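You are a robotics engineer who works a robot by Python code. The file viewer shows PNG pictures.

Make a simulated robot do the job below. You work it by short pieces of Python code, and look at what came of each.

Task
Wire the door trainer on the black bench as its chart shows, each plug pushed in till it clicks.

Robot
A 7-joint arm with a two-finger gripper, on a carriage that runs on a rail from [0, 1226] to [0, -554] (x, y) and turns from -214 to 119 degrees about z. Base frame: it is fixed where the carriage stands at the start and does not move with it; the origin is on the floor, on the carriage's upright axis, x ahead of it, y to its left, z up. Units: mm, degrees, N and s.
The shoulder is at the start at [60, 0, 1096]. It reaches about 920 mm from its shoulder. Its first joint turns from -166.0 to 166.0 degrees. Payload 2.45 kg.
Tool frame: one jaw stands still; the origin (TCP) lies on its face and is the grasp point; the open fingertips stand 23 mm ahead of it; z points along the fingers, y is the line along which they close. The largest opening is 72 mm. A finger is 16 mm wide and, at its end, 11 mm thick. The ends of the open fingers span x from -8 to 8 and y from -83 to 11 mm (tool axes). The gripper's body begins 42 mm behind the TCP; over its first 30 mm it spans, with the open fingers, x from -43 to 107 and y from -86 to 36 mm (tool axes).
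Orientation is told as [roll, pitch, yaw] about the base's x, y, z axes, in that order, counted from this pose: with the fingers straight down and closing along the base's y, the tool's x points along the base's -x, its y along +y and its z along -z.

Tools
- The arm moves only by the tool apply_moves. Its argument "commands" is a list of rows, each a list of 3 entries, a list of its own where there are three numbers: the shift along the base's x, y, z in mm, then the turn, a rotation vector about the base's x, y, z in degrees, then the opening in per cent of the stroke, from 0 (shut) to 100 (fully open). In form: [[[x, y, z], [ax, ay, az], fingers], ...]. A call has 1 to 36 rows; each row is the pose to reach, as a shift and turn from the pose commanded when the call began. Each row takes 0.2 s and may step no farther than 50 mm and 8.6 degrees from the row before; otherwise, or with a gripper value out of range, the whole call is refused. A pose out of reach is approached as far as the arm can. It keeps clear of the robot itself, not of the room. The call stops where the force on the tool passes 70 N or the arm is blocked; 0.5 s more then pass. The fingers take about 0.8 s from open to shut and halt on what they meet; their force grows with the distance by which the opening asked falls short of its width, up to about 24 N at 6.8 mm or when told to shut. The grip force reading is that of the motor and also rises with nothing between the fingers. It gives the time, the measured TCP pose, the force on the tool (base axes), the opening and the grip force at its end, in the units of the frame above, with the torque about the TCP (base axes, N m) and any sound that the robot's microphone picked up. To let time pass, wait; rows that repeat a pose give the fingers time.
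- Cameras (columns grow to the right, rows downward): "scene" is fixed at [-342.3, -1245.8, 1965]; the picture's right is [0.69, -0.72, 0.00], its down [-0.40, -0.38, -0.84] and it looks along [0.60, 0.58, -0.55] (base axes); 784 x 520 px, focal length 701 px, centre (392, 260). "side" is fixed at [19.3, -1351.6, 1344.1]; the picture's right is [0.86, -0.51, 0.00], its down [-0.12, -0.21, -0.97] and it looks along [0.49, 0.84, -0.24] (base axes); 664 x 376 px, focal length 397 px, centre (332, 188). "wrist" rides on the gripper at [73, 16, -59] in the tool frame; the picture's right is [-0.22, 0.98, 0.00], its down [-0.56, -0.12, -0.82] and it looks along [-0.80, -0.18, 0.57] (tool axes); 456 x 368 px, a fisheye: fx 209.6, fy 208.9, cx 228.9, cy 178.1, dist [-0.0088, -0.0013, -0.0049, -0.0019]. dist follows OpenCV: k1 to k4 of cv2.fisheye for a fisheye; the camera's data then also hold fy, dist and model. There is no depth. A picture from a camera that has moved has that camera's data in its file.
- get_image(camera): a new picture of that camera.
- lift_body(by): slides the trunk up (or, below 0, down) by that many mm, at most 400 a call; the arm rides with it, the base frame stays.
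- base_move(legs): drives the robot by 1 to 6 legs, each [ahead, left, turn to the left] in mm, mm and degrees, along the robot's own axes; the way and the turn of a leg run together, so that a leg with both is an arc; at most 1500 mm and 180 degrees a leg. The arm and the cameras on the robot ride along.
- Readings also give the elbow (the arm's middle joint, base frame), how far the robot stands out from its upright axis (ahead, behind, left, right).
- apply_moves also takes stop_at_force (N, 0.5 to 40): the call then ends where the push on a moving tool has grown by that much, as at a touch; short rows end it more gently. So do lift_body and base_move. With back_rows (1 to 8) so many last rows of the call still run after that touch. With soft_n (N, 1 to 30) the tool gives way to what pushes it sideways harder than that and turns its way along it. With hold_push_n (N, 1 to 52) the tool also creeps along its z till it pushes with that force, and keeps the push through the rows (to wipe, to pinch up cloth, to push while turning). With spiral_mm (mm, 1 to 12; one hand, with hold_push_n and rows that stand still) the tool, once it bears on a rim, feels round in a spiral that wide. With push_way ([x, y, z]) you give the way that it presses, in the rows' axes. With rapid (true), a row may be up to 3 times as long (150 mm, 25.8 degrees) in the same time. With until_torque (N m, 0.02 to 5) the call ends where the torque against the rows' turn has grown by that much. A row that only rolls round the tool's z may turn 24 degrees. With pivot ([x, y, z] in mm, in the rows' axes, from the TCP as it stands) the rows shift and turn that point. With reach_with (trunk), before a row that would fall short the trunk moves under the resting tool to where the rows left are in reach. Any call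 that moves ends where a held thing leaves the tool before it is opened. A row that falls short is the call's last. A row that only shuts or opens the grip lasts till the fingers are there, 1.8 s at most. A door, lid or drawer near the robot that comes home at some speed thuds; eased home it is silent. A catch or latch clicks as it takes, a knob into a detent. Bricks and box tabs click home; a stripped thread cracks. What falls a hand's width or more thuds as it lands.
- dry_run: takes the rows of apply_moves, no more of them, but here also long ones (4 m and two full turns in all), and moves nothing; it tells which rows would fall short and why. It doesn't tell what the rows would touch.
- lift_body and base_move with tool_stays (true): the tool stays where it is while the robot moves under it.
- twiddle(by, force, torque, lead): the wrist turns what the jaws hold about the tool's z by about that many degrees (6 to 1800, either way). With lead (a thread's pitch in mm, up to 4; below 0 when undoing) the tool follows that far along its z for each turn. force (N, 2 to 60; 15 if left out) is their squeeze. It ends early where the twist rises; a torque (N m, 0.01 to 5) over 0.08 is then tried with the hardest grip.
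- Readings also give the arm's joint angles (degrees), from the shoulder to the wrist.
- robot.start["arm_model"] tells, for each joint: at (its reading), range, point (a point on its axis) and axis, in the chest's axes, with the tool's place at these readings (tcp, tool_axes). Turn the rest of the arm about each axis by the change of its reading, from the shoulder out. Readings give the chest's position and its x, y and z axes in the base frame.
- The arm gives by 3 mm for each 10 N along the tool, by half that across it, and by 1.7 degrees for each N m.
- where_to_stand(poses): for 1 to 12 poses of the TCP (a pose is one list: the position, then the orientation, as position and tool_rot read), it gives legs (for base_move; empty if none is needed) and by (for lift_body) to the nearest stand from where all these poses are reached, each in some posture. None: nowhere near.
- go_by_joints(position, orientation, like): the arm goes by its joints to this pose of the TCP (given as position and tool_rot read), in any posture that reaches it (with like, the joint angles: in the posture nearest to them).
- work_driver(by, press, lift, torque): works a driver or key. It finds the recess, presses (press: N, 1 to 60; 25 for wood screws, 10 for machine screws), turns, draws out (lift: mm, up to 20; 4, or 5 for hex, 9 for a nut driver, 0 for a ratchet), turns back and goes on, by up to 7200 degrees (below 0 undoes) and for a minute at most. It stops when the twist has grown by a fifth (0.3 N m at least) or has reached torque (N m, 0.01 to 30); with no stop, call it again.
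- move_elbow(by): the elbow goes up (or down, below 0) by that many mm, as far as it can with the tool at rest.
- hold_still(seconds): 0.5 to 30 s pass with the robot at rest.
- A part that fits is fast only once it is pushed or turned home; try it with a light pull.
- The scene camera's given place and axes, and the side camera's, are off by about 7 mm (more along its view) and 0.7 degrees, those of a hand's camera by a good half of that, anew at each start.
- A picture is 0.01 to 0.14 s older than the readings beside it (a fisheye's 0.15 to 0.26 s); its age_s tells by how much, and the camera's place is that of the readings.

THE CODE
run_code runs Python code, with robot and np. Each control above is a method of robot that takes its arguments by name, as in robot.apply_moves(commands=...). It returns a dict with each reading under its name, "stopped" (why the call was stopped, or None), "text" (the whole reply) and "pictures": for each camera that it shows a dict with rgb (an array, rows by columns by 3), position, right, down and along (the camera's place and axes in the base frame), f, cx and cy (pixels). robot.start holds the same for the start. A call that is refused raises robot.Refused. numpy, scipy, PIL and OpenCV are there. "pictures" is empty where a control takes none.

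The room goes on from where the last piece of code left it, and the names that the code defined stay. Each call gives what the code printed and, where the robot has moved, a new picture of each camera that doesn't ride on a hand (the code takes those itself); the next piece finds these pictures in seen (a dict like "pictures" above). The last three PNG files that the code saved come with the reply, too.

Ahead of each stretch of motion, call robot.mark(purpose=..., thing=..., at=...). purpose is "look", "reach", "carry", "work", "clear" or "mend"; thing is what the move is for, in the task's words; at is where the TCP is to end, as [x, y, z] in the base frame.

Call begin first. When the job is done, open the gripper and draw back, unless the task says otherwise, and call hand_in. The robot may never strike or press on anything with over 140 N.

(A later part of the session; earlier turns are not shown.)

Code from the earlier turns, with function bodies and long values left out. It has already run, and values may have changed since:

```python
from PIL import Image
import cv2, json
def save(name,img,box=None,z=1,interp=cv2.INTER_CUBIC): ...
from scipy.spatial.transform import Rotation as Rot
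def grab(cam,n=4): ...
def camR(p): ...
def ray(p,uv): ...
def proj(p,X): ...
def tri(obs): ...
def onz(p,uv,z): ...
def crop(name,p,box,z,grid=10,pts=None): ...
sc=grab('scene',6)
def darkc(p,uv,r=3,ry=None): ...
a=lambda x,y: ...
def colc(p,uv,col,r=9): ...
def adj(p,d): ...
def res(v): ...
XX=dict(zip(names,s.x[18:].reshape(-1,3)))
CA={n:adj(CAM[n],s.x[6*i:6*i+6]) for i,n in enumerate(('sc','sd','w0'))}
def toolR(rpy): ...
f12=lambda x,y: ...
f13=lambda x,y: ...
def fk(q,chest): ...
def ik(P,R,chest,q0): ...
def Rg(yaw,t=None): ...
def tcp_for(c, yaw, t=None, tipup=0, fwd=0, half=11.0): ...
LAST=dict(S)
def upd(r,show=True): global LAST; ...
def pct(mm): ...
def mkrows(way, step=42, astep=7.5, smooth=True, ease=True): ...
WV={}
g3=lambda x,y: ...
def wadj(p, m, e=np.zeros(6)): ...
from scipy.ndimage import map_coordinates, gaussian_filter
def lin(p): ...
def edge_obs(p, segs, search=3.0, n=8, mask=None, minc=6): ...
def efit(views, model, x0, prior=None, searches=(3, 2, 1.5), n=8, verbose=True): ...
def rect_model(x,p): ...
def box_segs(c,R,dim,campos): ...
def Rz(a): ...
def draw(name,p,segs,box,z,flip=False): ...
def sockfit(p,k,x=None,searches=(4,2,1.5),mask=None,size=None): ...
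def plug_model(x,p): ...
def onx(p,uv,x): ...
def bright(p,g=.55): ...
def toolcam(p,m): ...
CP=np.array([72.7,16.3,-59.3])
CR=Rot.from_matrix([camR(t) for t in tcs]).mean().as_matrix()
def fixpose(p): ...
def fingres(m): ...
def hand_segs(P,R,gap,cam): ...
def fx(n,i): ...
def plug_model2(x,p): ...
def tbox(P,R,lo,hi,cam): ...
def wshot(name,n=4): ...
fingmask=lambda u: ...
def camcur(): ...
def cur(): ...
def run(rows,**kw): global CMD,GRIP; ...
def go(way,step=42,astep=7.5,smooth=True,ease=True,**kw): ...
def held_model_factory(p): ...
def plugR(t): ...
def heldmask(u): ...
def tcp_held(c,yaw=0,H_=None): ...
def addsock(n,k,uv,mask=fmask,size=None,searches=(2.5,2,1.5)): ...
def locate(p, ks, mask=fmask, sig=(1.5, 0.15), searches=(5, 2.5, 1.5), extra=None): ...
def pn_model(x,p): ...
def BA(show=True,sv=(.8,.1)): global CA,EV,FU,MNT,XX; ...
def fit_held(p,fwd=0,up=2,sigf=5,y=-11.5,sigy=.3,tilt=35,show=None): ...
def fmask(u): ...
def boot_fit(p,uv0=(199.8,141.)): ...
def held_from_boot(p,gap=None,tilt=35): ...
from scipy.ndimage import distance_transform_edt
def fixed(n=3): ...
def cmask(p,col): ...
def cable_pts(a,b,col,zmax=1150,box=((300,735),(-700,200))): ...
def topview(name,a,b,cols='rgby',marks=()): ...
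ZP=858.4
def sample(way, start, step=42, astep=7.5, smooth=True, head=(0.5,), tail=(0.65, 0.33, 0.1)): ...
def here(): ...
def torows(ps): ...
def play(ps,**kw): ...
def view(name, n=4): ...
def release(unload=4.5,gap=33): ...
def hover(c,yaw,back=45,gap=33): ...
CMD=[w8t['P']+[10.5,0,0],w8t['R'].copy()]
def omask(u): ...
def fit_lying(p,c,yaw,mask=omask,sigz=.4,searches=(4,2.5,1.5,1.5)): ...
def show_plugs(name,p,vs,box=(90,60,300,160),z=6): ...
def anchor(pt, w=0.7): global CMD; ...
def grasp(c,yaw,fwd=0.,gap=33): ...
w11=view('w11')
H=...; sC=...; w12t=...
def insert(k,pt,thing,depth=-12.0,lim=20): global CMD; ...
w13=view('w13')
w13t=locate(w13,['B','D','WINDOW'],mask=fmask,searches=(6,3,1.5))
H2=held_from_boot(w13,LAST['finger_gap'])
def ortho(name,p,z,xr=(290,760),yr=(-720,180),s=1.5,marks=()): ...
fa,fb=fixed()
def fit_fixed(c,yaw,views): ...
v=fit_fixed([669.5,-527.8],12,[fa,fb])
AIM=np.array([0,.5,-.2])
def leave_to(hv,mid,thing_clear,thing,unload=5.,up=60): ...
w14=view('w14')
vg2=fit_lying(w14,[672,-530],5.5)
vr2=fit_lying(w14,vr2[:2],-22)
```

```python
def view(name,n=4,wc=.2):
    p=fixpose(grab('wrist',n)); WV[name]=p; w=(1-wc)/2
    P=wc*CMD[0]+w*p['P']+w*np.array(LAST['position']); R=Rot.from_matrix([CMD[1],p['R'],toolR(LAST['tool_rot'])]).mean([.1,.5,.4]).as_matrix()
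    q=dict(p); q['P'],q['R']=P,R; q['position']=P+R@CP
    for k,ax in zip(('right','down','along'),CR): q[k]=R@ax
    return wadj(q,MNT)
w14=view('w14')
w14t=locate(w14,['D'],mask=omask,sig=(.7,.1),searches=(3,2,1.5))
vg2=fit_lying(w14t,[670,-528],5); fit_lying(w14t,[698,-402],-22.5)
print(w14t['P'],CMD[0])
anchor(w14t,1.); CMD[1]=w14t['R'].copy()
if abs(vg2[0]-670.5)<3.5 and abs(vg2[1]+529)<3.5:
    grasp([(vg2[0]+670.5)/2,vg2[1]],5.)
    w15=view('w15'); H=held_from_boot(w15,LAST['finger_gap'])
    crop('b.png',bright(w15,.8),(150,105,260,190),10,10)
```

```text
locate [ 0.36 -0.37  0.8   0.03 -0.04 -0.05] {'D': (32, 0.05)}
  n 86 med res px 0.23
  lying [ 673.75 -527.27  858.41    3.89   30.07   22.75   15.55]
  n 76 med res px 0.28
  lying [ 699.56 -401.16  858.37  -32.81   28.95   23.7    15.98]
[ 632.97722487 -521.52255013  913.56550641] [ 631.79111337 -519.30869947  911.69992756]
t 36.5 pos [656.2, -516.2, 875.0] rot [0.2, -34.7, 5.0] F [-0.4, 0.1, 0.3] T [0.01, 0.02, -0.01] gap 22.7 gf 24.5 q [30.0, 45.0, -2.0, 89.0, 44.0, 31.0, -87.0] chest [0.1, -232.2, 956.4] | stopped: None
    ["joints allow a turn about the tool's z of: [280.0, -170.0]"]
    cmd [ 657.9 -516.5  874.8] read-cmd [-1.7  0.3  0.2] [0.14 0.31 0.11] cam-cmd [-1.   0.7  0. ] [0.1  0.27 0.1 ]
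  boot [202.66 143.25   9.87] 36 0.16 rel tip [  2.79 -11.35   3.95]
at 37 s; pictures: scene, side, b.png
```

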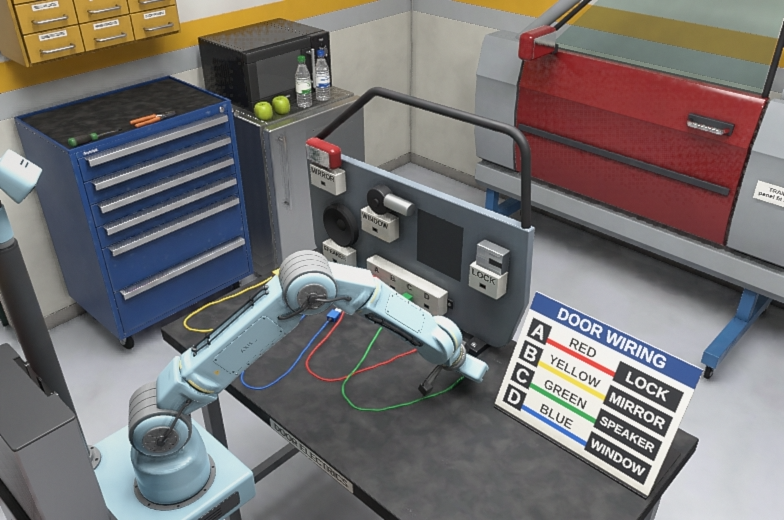

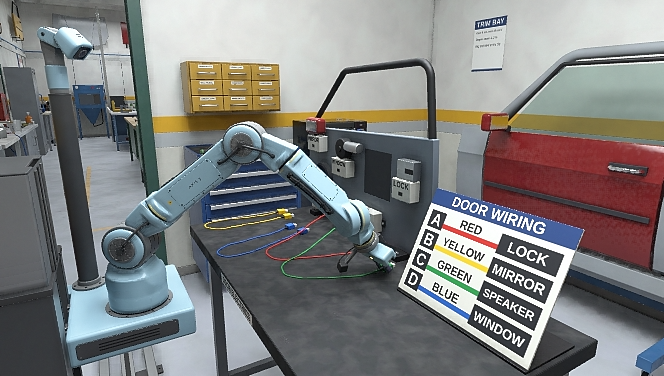

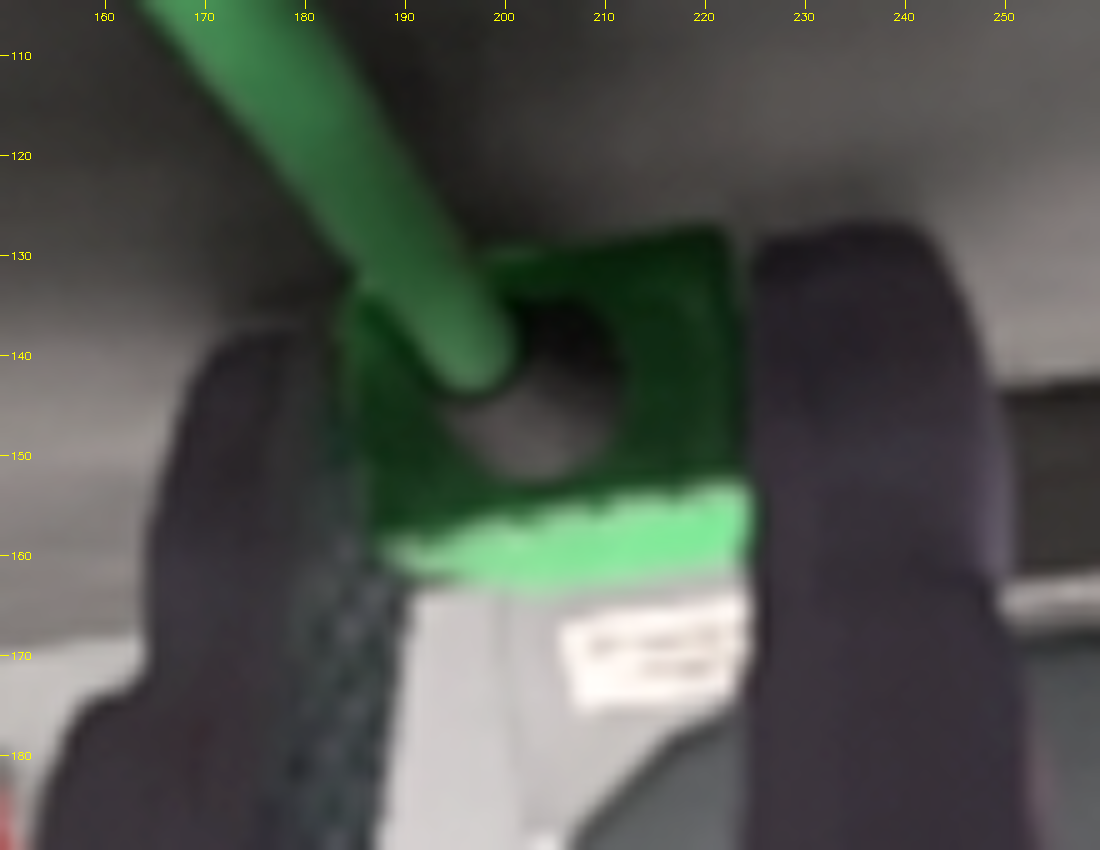

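```python
H[3]=34.8
sS=XX['SPEAKER']; robot.mark(purpose='carry',thing='green plug to the SPEAKER socket',at=tcp_held(sS+[-17,0,0])[0].round(0).tolist())
way=[(*tcp_held([650,-525,960],4),0),(*tcp_held([610,-420,1085],0),0),(*tcp_held([600,-150,1110],0),0),(*tcp_held([615,10,1020],0),0),(*tcp_held(sS+[-85,6,-5]),0),(*tcp_held(sS+[-46,3,-11]),0)]
ps=sample(way,here(),step=38); ps.append(ps[-1]); t=robot.dry_run(commands=torows(ps))['text']; print(len(ps),t)
assert t.startswith('every row')
play(ps)
w16=view('w16'); crop('a.png',bright(w16,.8),(0,0,456,368),3,20)
H2=held_from_boot(w16,LAST['finger_gap'],34.8)
```

```text
26 every row is in reach
t 42.0 pos [672.9, 13.7, 908.0] rot [0.3, -34.6, -0.2] F [-0.6, -0.6, -0.8] T [0.0, 0.01, -0.01] gap 22.7 gf 23.5 q [-38.0, 42.0, -20.0, 90.0, -9.0, 21.0, 25.0] chest [0.1, -232.1, 955.9] | stopped: None
    ["joints allow a turn about the tool's z of: [220.0, -240.0]"]
    cmd [673.2  12.2 908.1] read-cmd [-0.3  1.5 -0.1] [ 0.25  0.2  -0.03] cam-cmd [-2.2  2.3 -0.8] [0.27 0.36 0.12]
  boot [202.87 143.06   9.97] 36 0.19 rel tip [  3.26 -11.35   3.81]
at 42 s; pictures: scene, side, a.png
```

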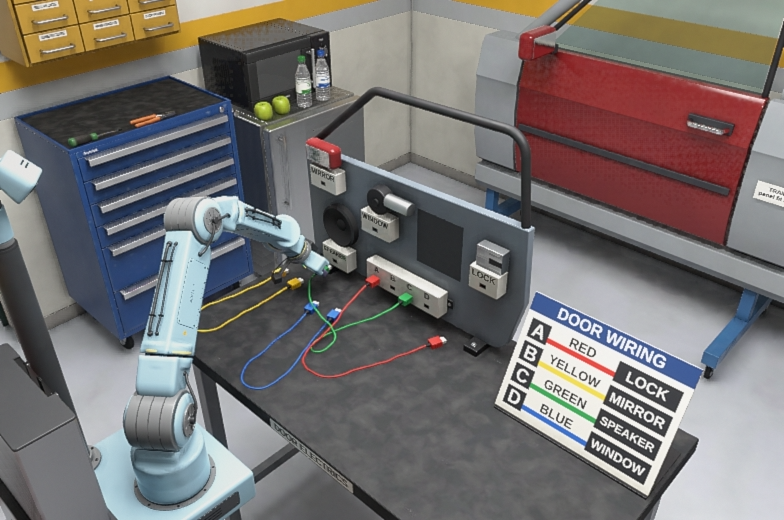

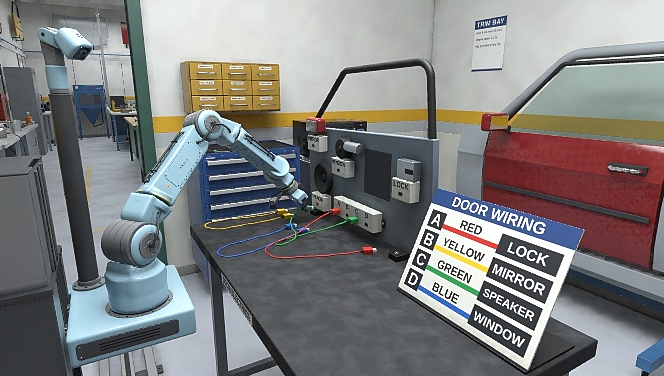

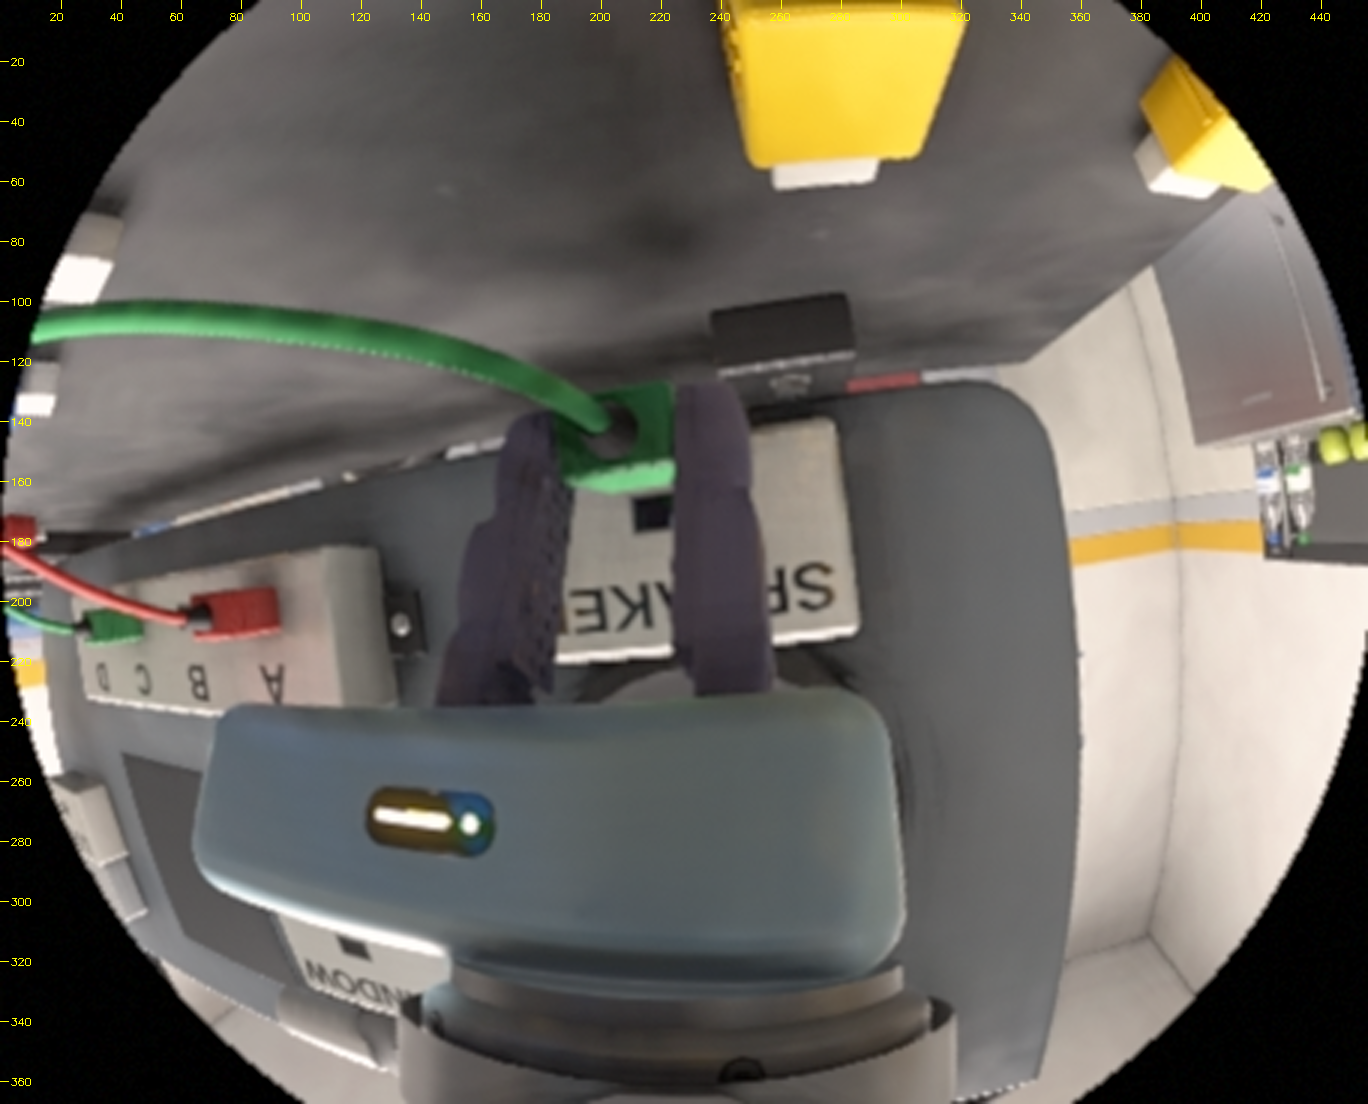

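```python
fa,fb=fixed(4)
crop('a.png',fa,(270,255,420,385),9,10)
crop('b.png',fb,(255,195,365,265),12,10)
ortho('c.png',fa,853,(380,760),(-450,100),2.4)
```

```text
at 42 s; pictures: a.png, b.png, c.png
```

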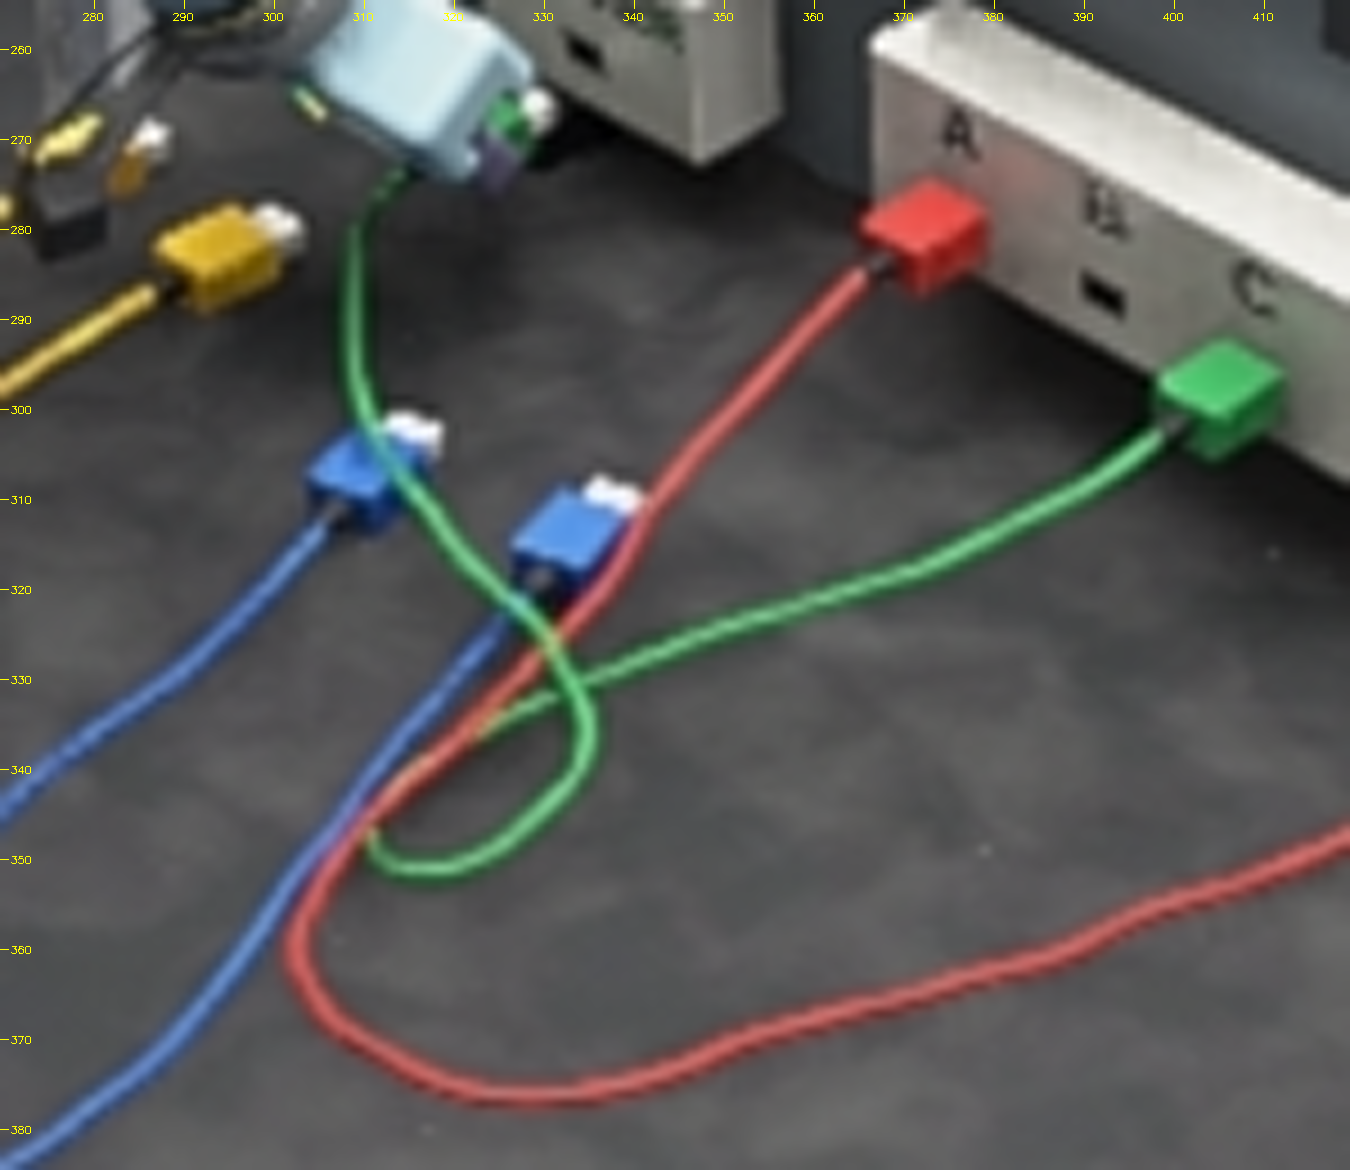

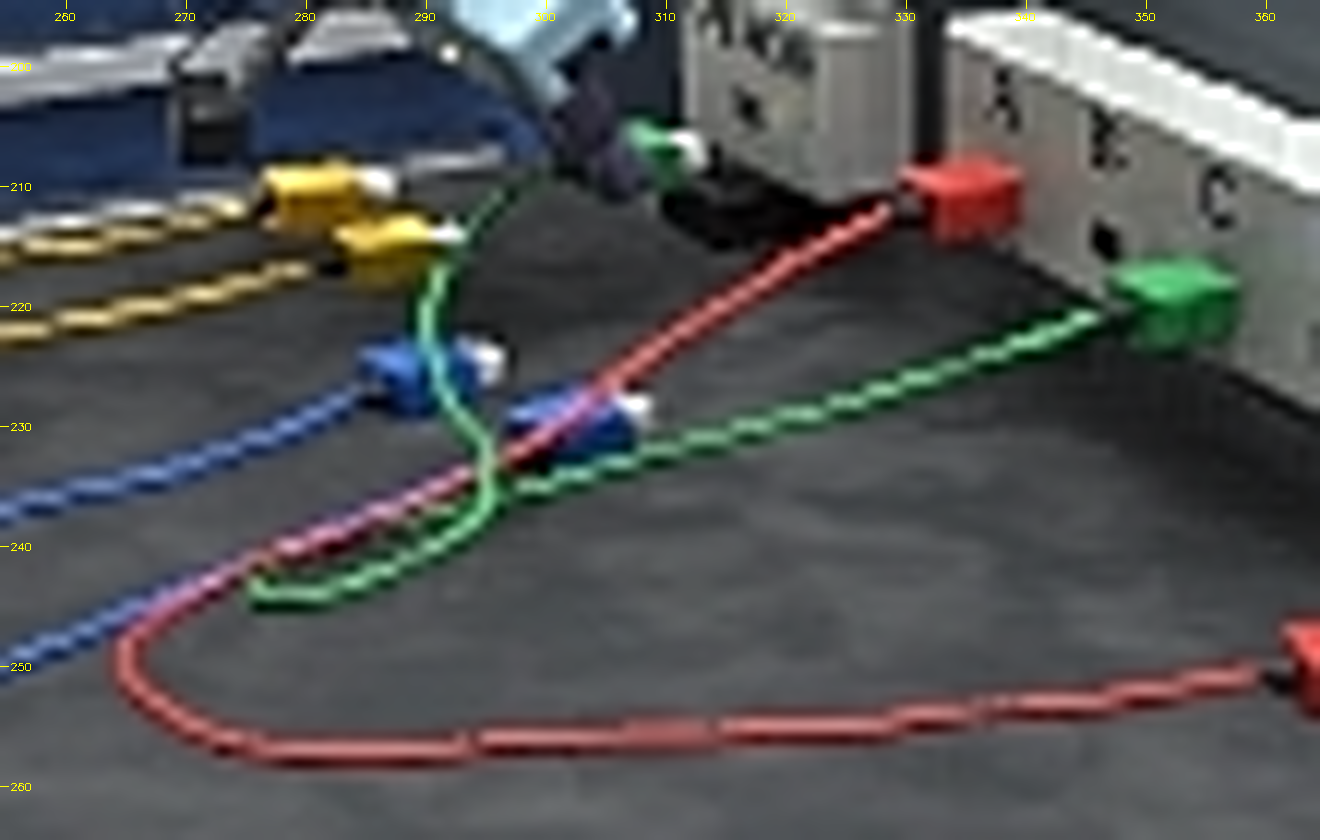

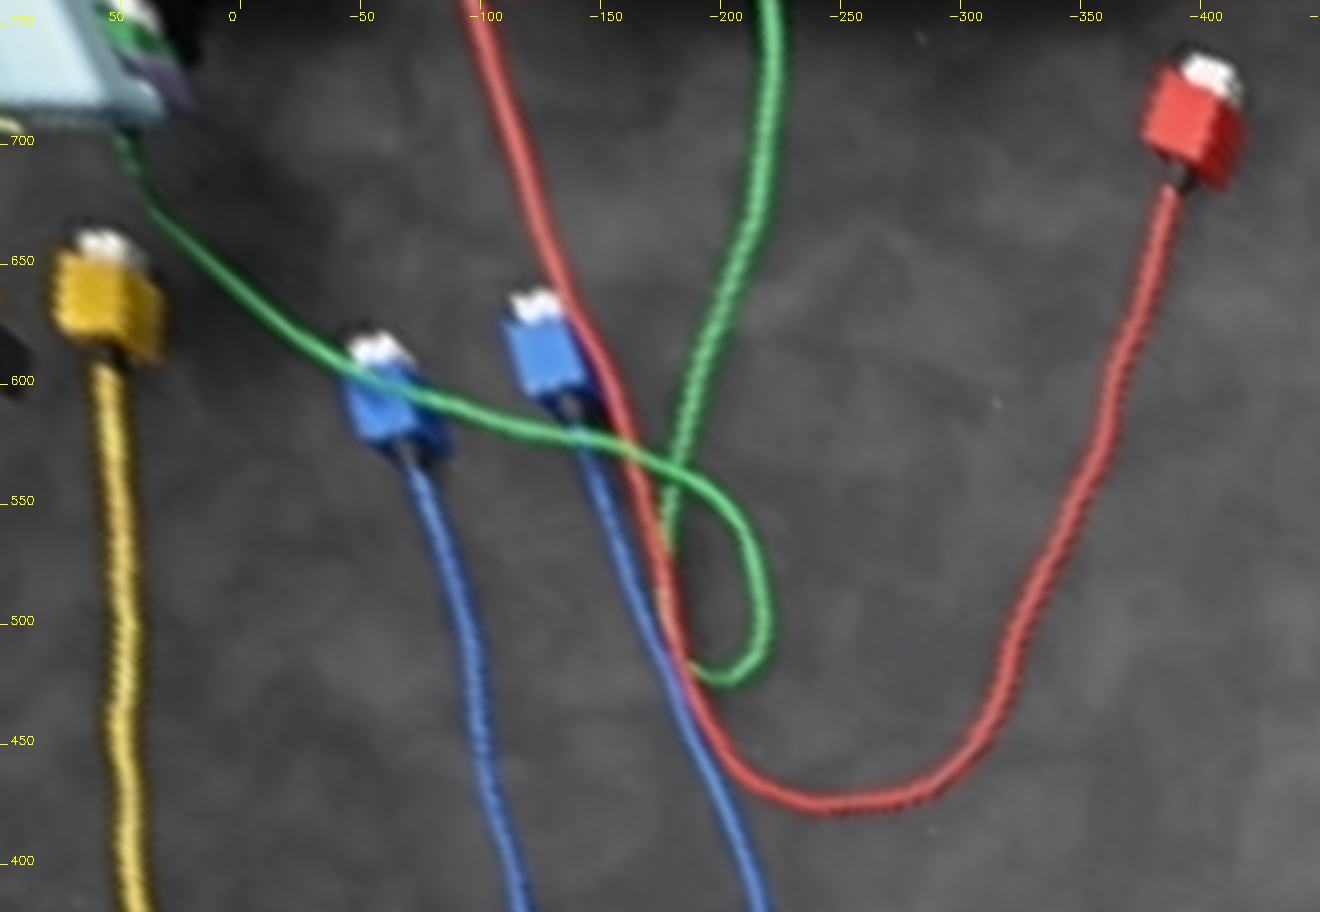

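```python
from scipy.sparse.csgraph import dijkstra
from scipy.sparse import csr_matrix
def trace(p,col,u0,u1):
    m=cmask(p,col); m=cv2.dilate(m.astype(np.uint8),np.ones((2,2),np.uint8))>0
    dt=distance_transform_edt(m); vv,uu=np.nonzero(m); idx=-np.ones(m.shape,int); idx[vv,uu]=np.arange(len(vv)); I=[];J=[];Wt=[]
    for dv,du in((0,1),(1,0),(1,1),(1,-1)):
        ok=(vv+dv<m.shape[0])&(uu+du<m.shape[1])&(uu+du>=0); j=np.full(len(vv),-1); j[ok]=idx[vv[ok]+dv,uu[ok]+du]; k=j>=0
        I+=list(np.nonzero(k)[0]);J+=list(j[k]);Wt+=list(np.hypot(dv,du)/dt[vv[k],uu[k]])
    Gm=csr_matrix((Wt,(I,J)),shape=(len(vv),)*2); a=np.argmin(np.hypot(uu-u0[0],vv-u0[1])); b=np.argmin(np.hypot(uu-u1[0],vv-u1[1]))
    d,pr=dijkstra(Gm,False,a,True); path=[b]
    while path[-1]!=a and path[-1]>=0: path.append(pr[path[-1]])
    return np.c_[uu[path],vv[path]][::-1].astype(float)
s0=dict(CA['sc'],rgb=sc['rgb'])
for col,u0,u1 in(('g',(436,371),(465,379)),('r',(412,329),(425,345)),('b',(306,313),(328,320)),('y',(272,276),(287,287))):
    U=trace(s0,col,u0,u1); X=np.array([onz(s0,u,853) for u in U]); X=gaussian_filter(X,(2.5,0),mode='nearest')
    print(col,len(U),np.linalg.norm(np.diff(X,axis=0),axis=1).sum().round(0),X[0].round(0),X[-1].round(0))
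# present green strand, hand-matched points
A9=lambda x,y:np.array([270+x/9-.5,255+y/9-.5]); B12=lambda x,y:np.array([255+x/12-.5,195+y/12-.5])
sidecurve=np.array([B12(*q) for q in[(515,190),(470,235),(437,280),(426,320),(435,375),(462,420),(487,460),(489,495),(470,528),(420,560),(360,588),(300,600),(255,595)]])
from scipy.interpolate import interp1d
scv=interp1d(np.arange(len(sidecurve)),sidecurve,axis=0)(np.linspace(0,len(sidecurve)-1,400))
for q in [(385,190),(355,250),(351,330),(372,430),(420,500),(470,560),(520,605),(555,645),(585,720),(565,790),(500,845),(430,870),(375,840)]:
    best=min((np.abs(np.array(tri([(fa,A9(*q)),(fb,u)])[1])).sum()+.02*abs(tri([(fa,A9(*q)),(fb,u)])[0][2]-870),i) for i,u in enumerate(scv[::4]))
    print(q,tri([(fa,A9(*q)),(fb,scv[::4][best[1]])])[0].round(0),round(best[0],1))
```

```text
g 209 631.0 [ 624. -471.  853.] [ 649. -537.  853.]
r 222 620.0 [ 702. -322.  853.] [ 677. -388.  853.]
b 176 634.0 [561. -76. 853.] [ 581. -141.  853.]
y 194 632.0 [608. 125. 853.] [604.  54. 853.]
(385, 190) [653.  -1. 892.] 2.6
(355, 250) [635.  -9. 884.] 0.7
(351, 330) [610. -36. 881.] 0.6
(372, 430) [588. -69. 872.] 0.4
(420, 500) [ 572. -109.  876.] 0.5
(470, 560) [ 565. -138.  874.] 0.4
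(520, 605) [ 557. -167.  877.] 0.9
(555, 645) [ 552. -187.  877.] 0.7
(585, 720) [ 539. -214.  873.] 0.6
(565, 790) [ 518. -228.  869.] 0.3
(500, 845) [ 497. -225.  861.] 0.5
(430, 870) [ 480. -216.  857.] 0.6
(375, 840) [ 486. -185.  846.] 0.9
at 42 s; pictures: none, as the robot has not moved
```

```python
robot.mark(purpose='mend',thing='green lead: open its loop and lay it clear of the blue plugs',at=tcp_held([470,70,1150])[0].round(0).tolist())
way=[(*tcp_held([665,-5,975]),0),(*tcp_held([575,-55,1130]),0),(*tcp_held([470,70,1150]),0)]
ps=sample(way,here(),step=30,tail=(.7,.45,.2)); t=robot.dry_run(commands=torows(ps))['text']; print(len(ps),t)
assert t.startswith('every row')
play(ps)
fa,fb=fixed(3)
crop('a.png',fa,(190,160,450,400),5,20)
crop('b.png',fb,(190,90,390,280),6,20)
```

```text
16 every row is in reach
t 45.7 pos [452.7, 83.3, 1163.6] rot [0.3, -34.6, -0.2] F [-0.1, -0.5, -0.6] T [-0.01, -0.01, 0.02] gap 22.7 gf 24.0 q [-66.0, 10.0, -23.0, 94.0, -42.0, 63.0, 38.0] chest [0.0, -232.2, 955.9] | stopped: None
    ["joints allow a turn about the tool's z of: [140.0, -210.0]"]
    cmd [ 454.1   81.3 1164.9] read-cmd [-1.4  2.  -1.3] [ 0.25  0.2  -0.03] cam-cmd [-0.1  0.6 -0.3] [0.27 0.37 0.04]
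at 47 s; pictures: scene, side, a.png, b.png
```

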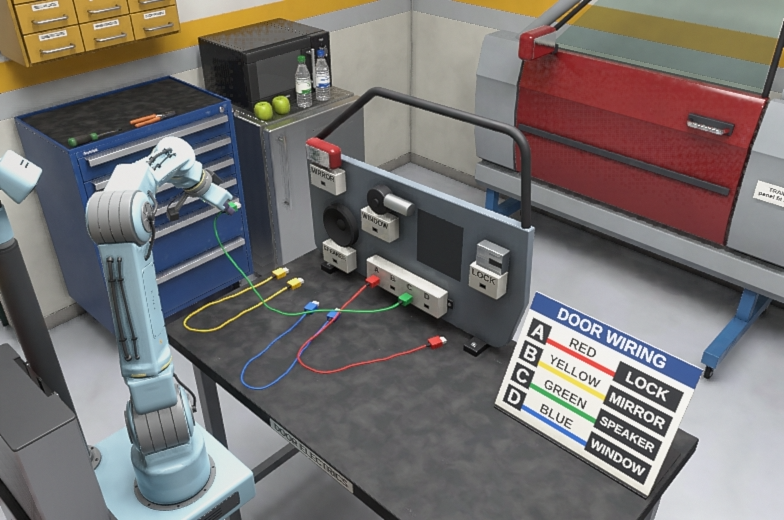

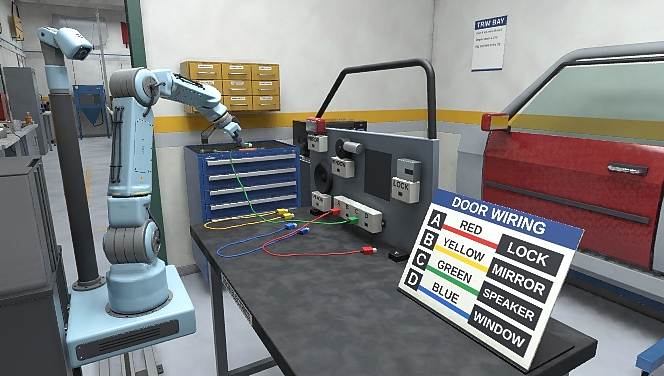

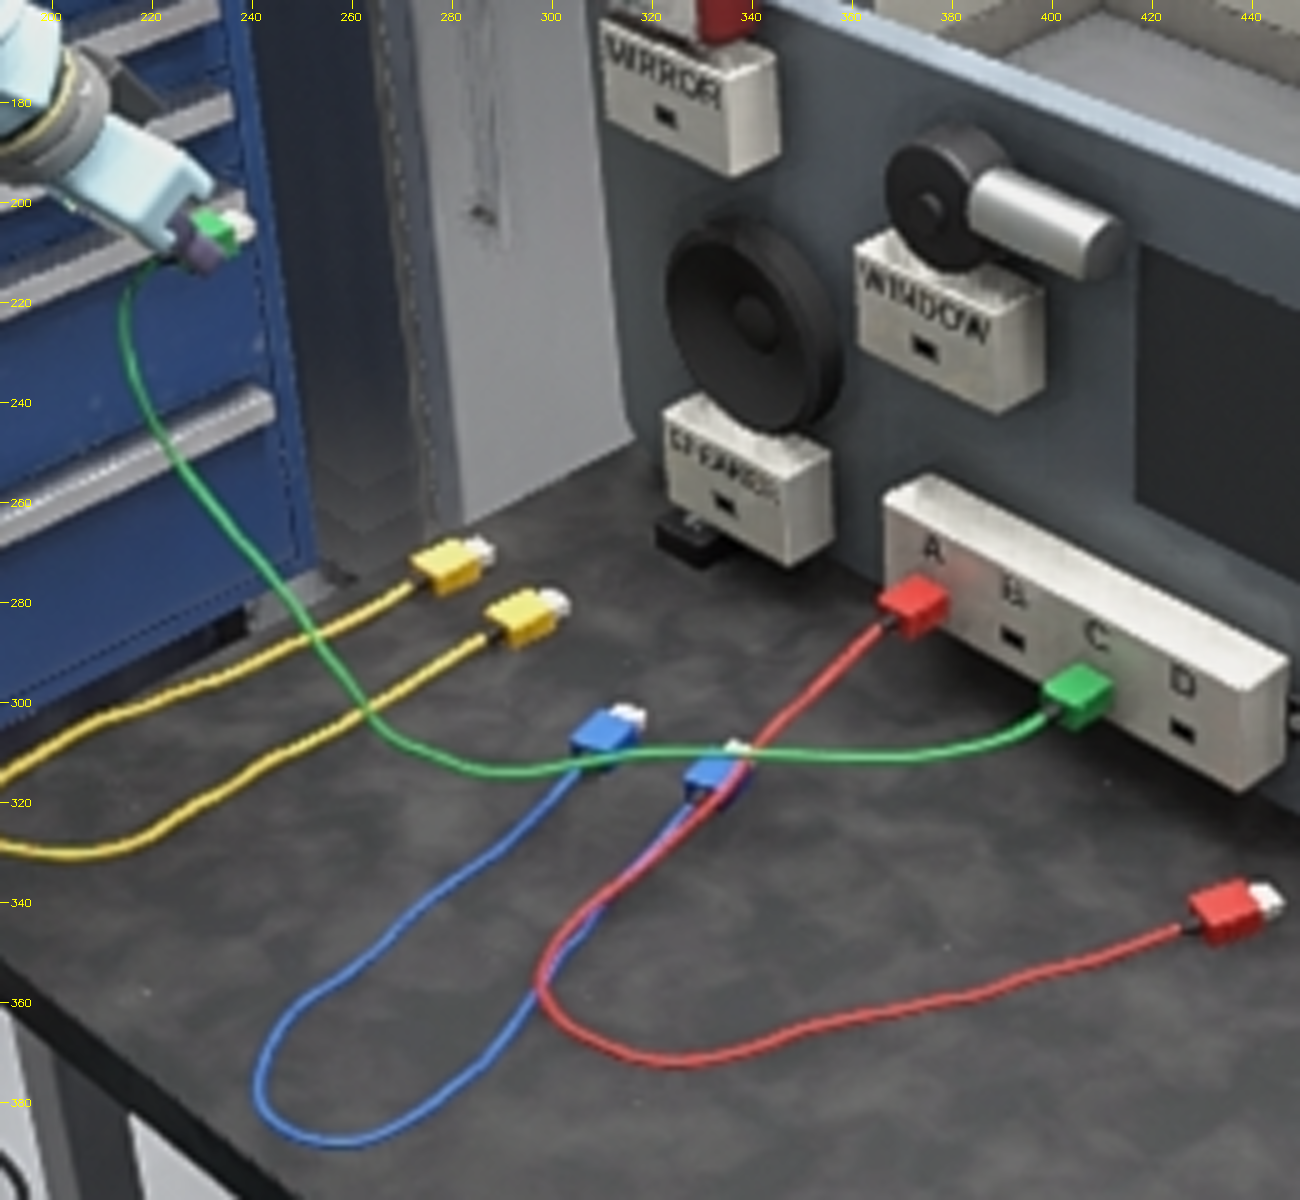

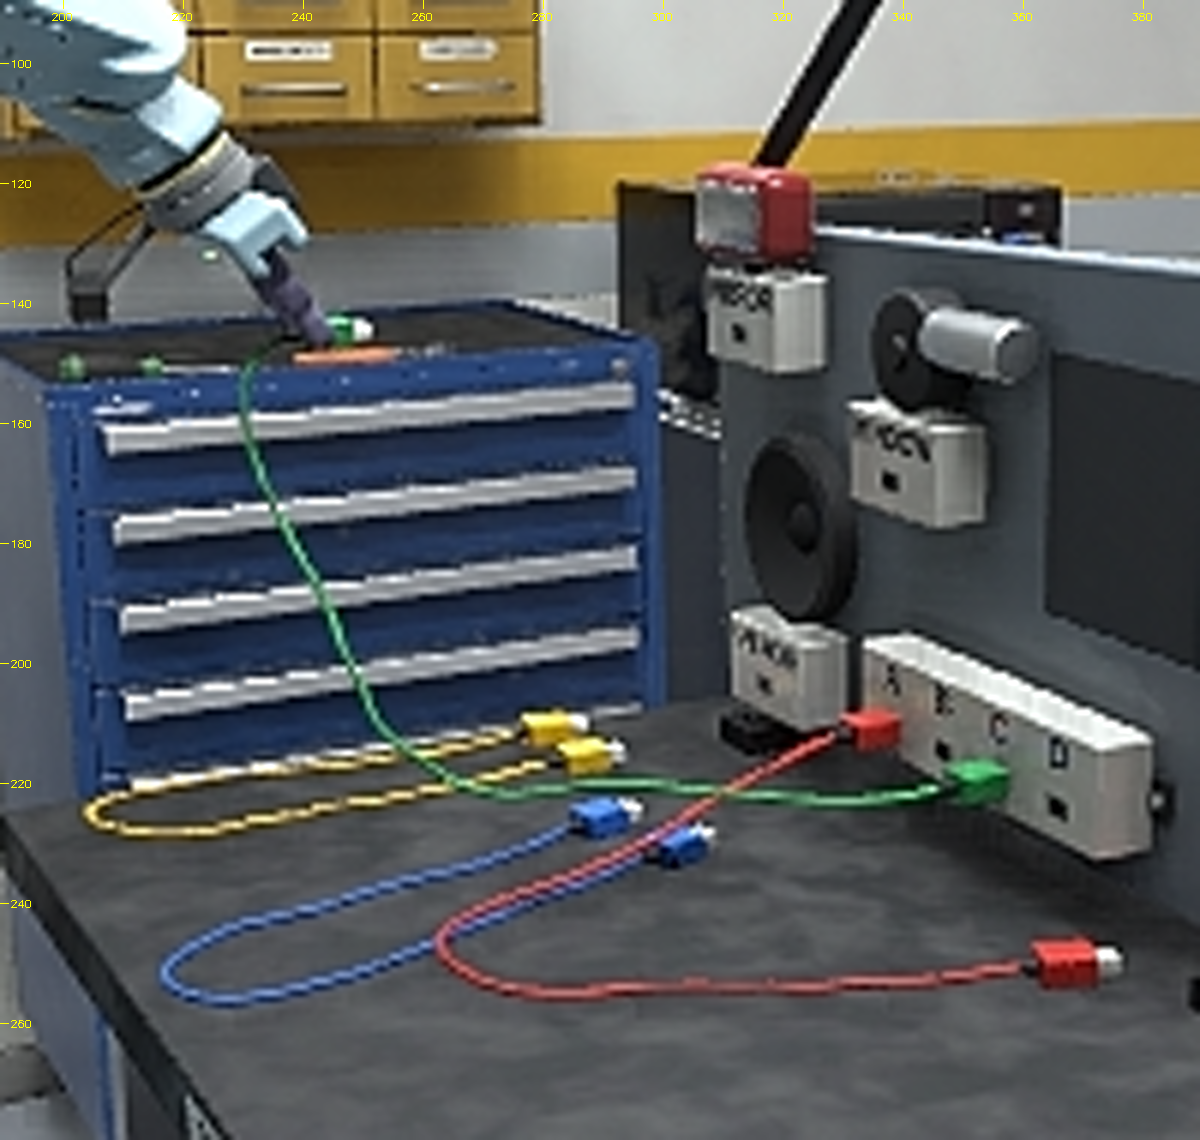

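```python
way=[(*tcp_held([370,-95,1135]),0),(*tcp_held([395,-140,1030]),0),(*tcp_held([480,-55,965]),0),(*tcp_held([570,8,925]),0),(*tcp_held(sS+[-85,4,-7]),0),(*tcp_held(sS+[-46,2,-11]),0)]
ps=sample(way,here(),step=30); ps.append(ps[-1]); t=robot.dry_run(commands=torows(ps))['text']; print(len(ps),t)
q=np.array(LAST['joint angles']); ch=np.array(LAST['chest position'])
for P,R,g in ps[::3]:
    q,e=ik(P,R,ch,q); print(P.round(0),q.round(0),round(e,1))
```

```text
26 every row is in reach
[ 447.   69. 1164.] [-67.   8. -23.  97. -43.  62.  40.] 0.0
[ 402.   -5. 1156.] [-67.  -5. -21. 111. -49.  61.  45.] 0.0
[ 367.  -78. 1133.] [-64. -15. -21. 125. -54.  58.  48.] 0.0
[ 380. -114. 1061.] [-60. -13. -26. 136. -56.  39.  57.] 0.0
[ 431.  -77. 1005.] [-58.   3. -29. 133. -55.  23.  67.] 0.0
[491. -26. 969.] [-53.  17. -24. 123. -49.  18.  68.] 0.0
[561.  13. 938.] [-44.  28. -16. 110. -44.  19.  62.] 0.0
[642.  13. 912.] [-32.  37.  -8.  96. -41.  21.  53.] 0.0
[673.  11. 908.] [-28.  41.  -4.  90. -40.  24.  49.] 0.0
at 47 s; pictures: scene, side
```

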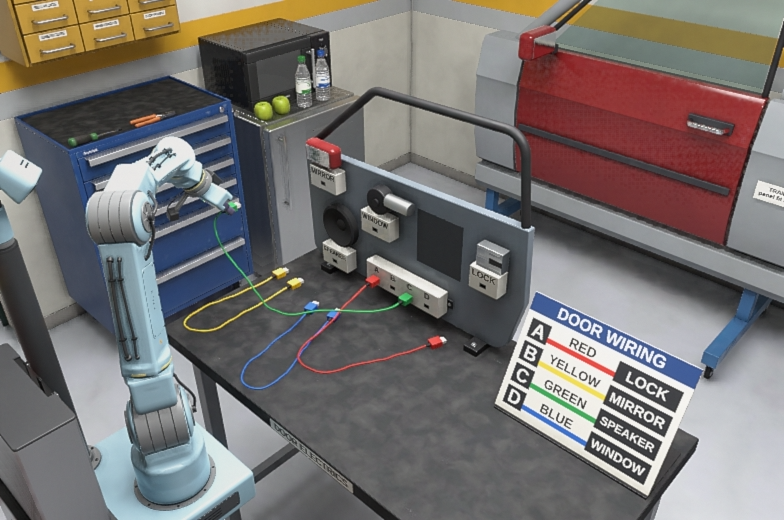

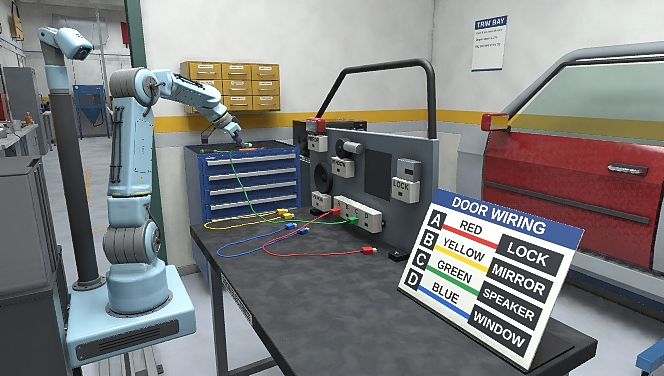

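```python
robot.mark(purpose='carry',thing='green plug to the SPEAKER socket',at=tcp_held(sS+[-17,0,0])[0].round(0).tolist())
play(ps)
w17=view('w17'); fa,fb=fixed(3)
crop('a.png',fa,(230,255,420,395),7,10)
crop('b.png',fb,(235,195,365,265),10,10)
H2=held_from_boot(w17,LAST['finger_gap'],34.8)
crop('c.png',bright(w17,.8),(150,105,300,230),8,10)
```

```text
t 52.2 pos [672.5, 11.3, 907.5] rot [0.3, -34.4, -0.1] F [0.5, -0.2, 0.2] T [-0.02, -0.01, -0.03] gap 22.7 gf 23.9 q [-30.0, 41.0, -8.0, 90.0, -33.0, 23.0, 44.0] chest [0.3, -231.1, 957.7] | stopped: None
    ["joints allow a turn about the tool's z of: [220.0, -240.0]"]
    cmd [673.2  11.2 908.1] read-cmd [-0.7  0.1 -0.6] [0.25 0.4  0.07] cam-cmd [-0.9  0.1 -1.3] [ 0.37  0.4  -0.07]
  boot [203.06 142.96   9.76] 36 0.19 rel tip [  3.65 -11.35   3.69]
at 52 s; pictures: scene, side, a.png, b.png, c.png
```

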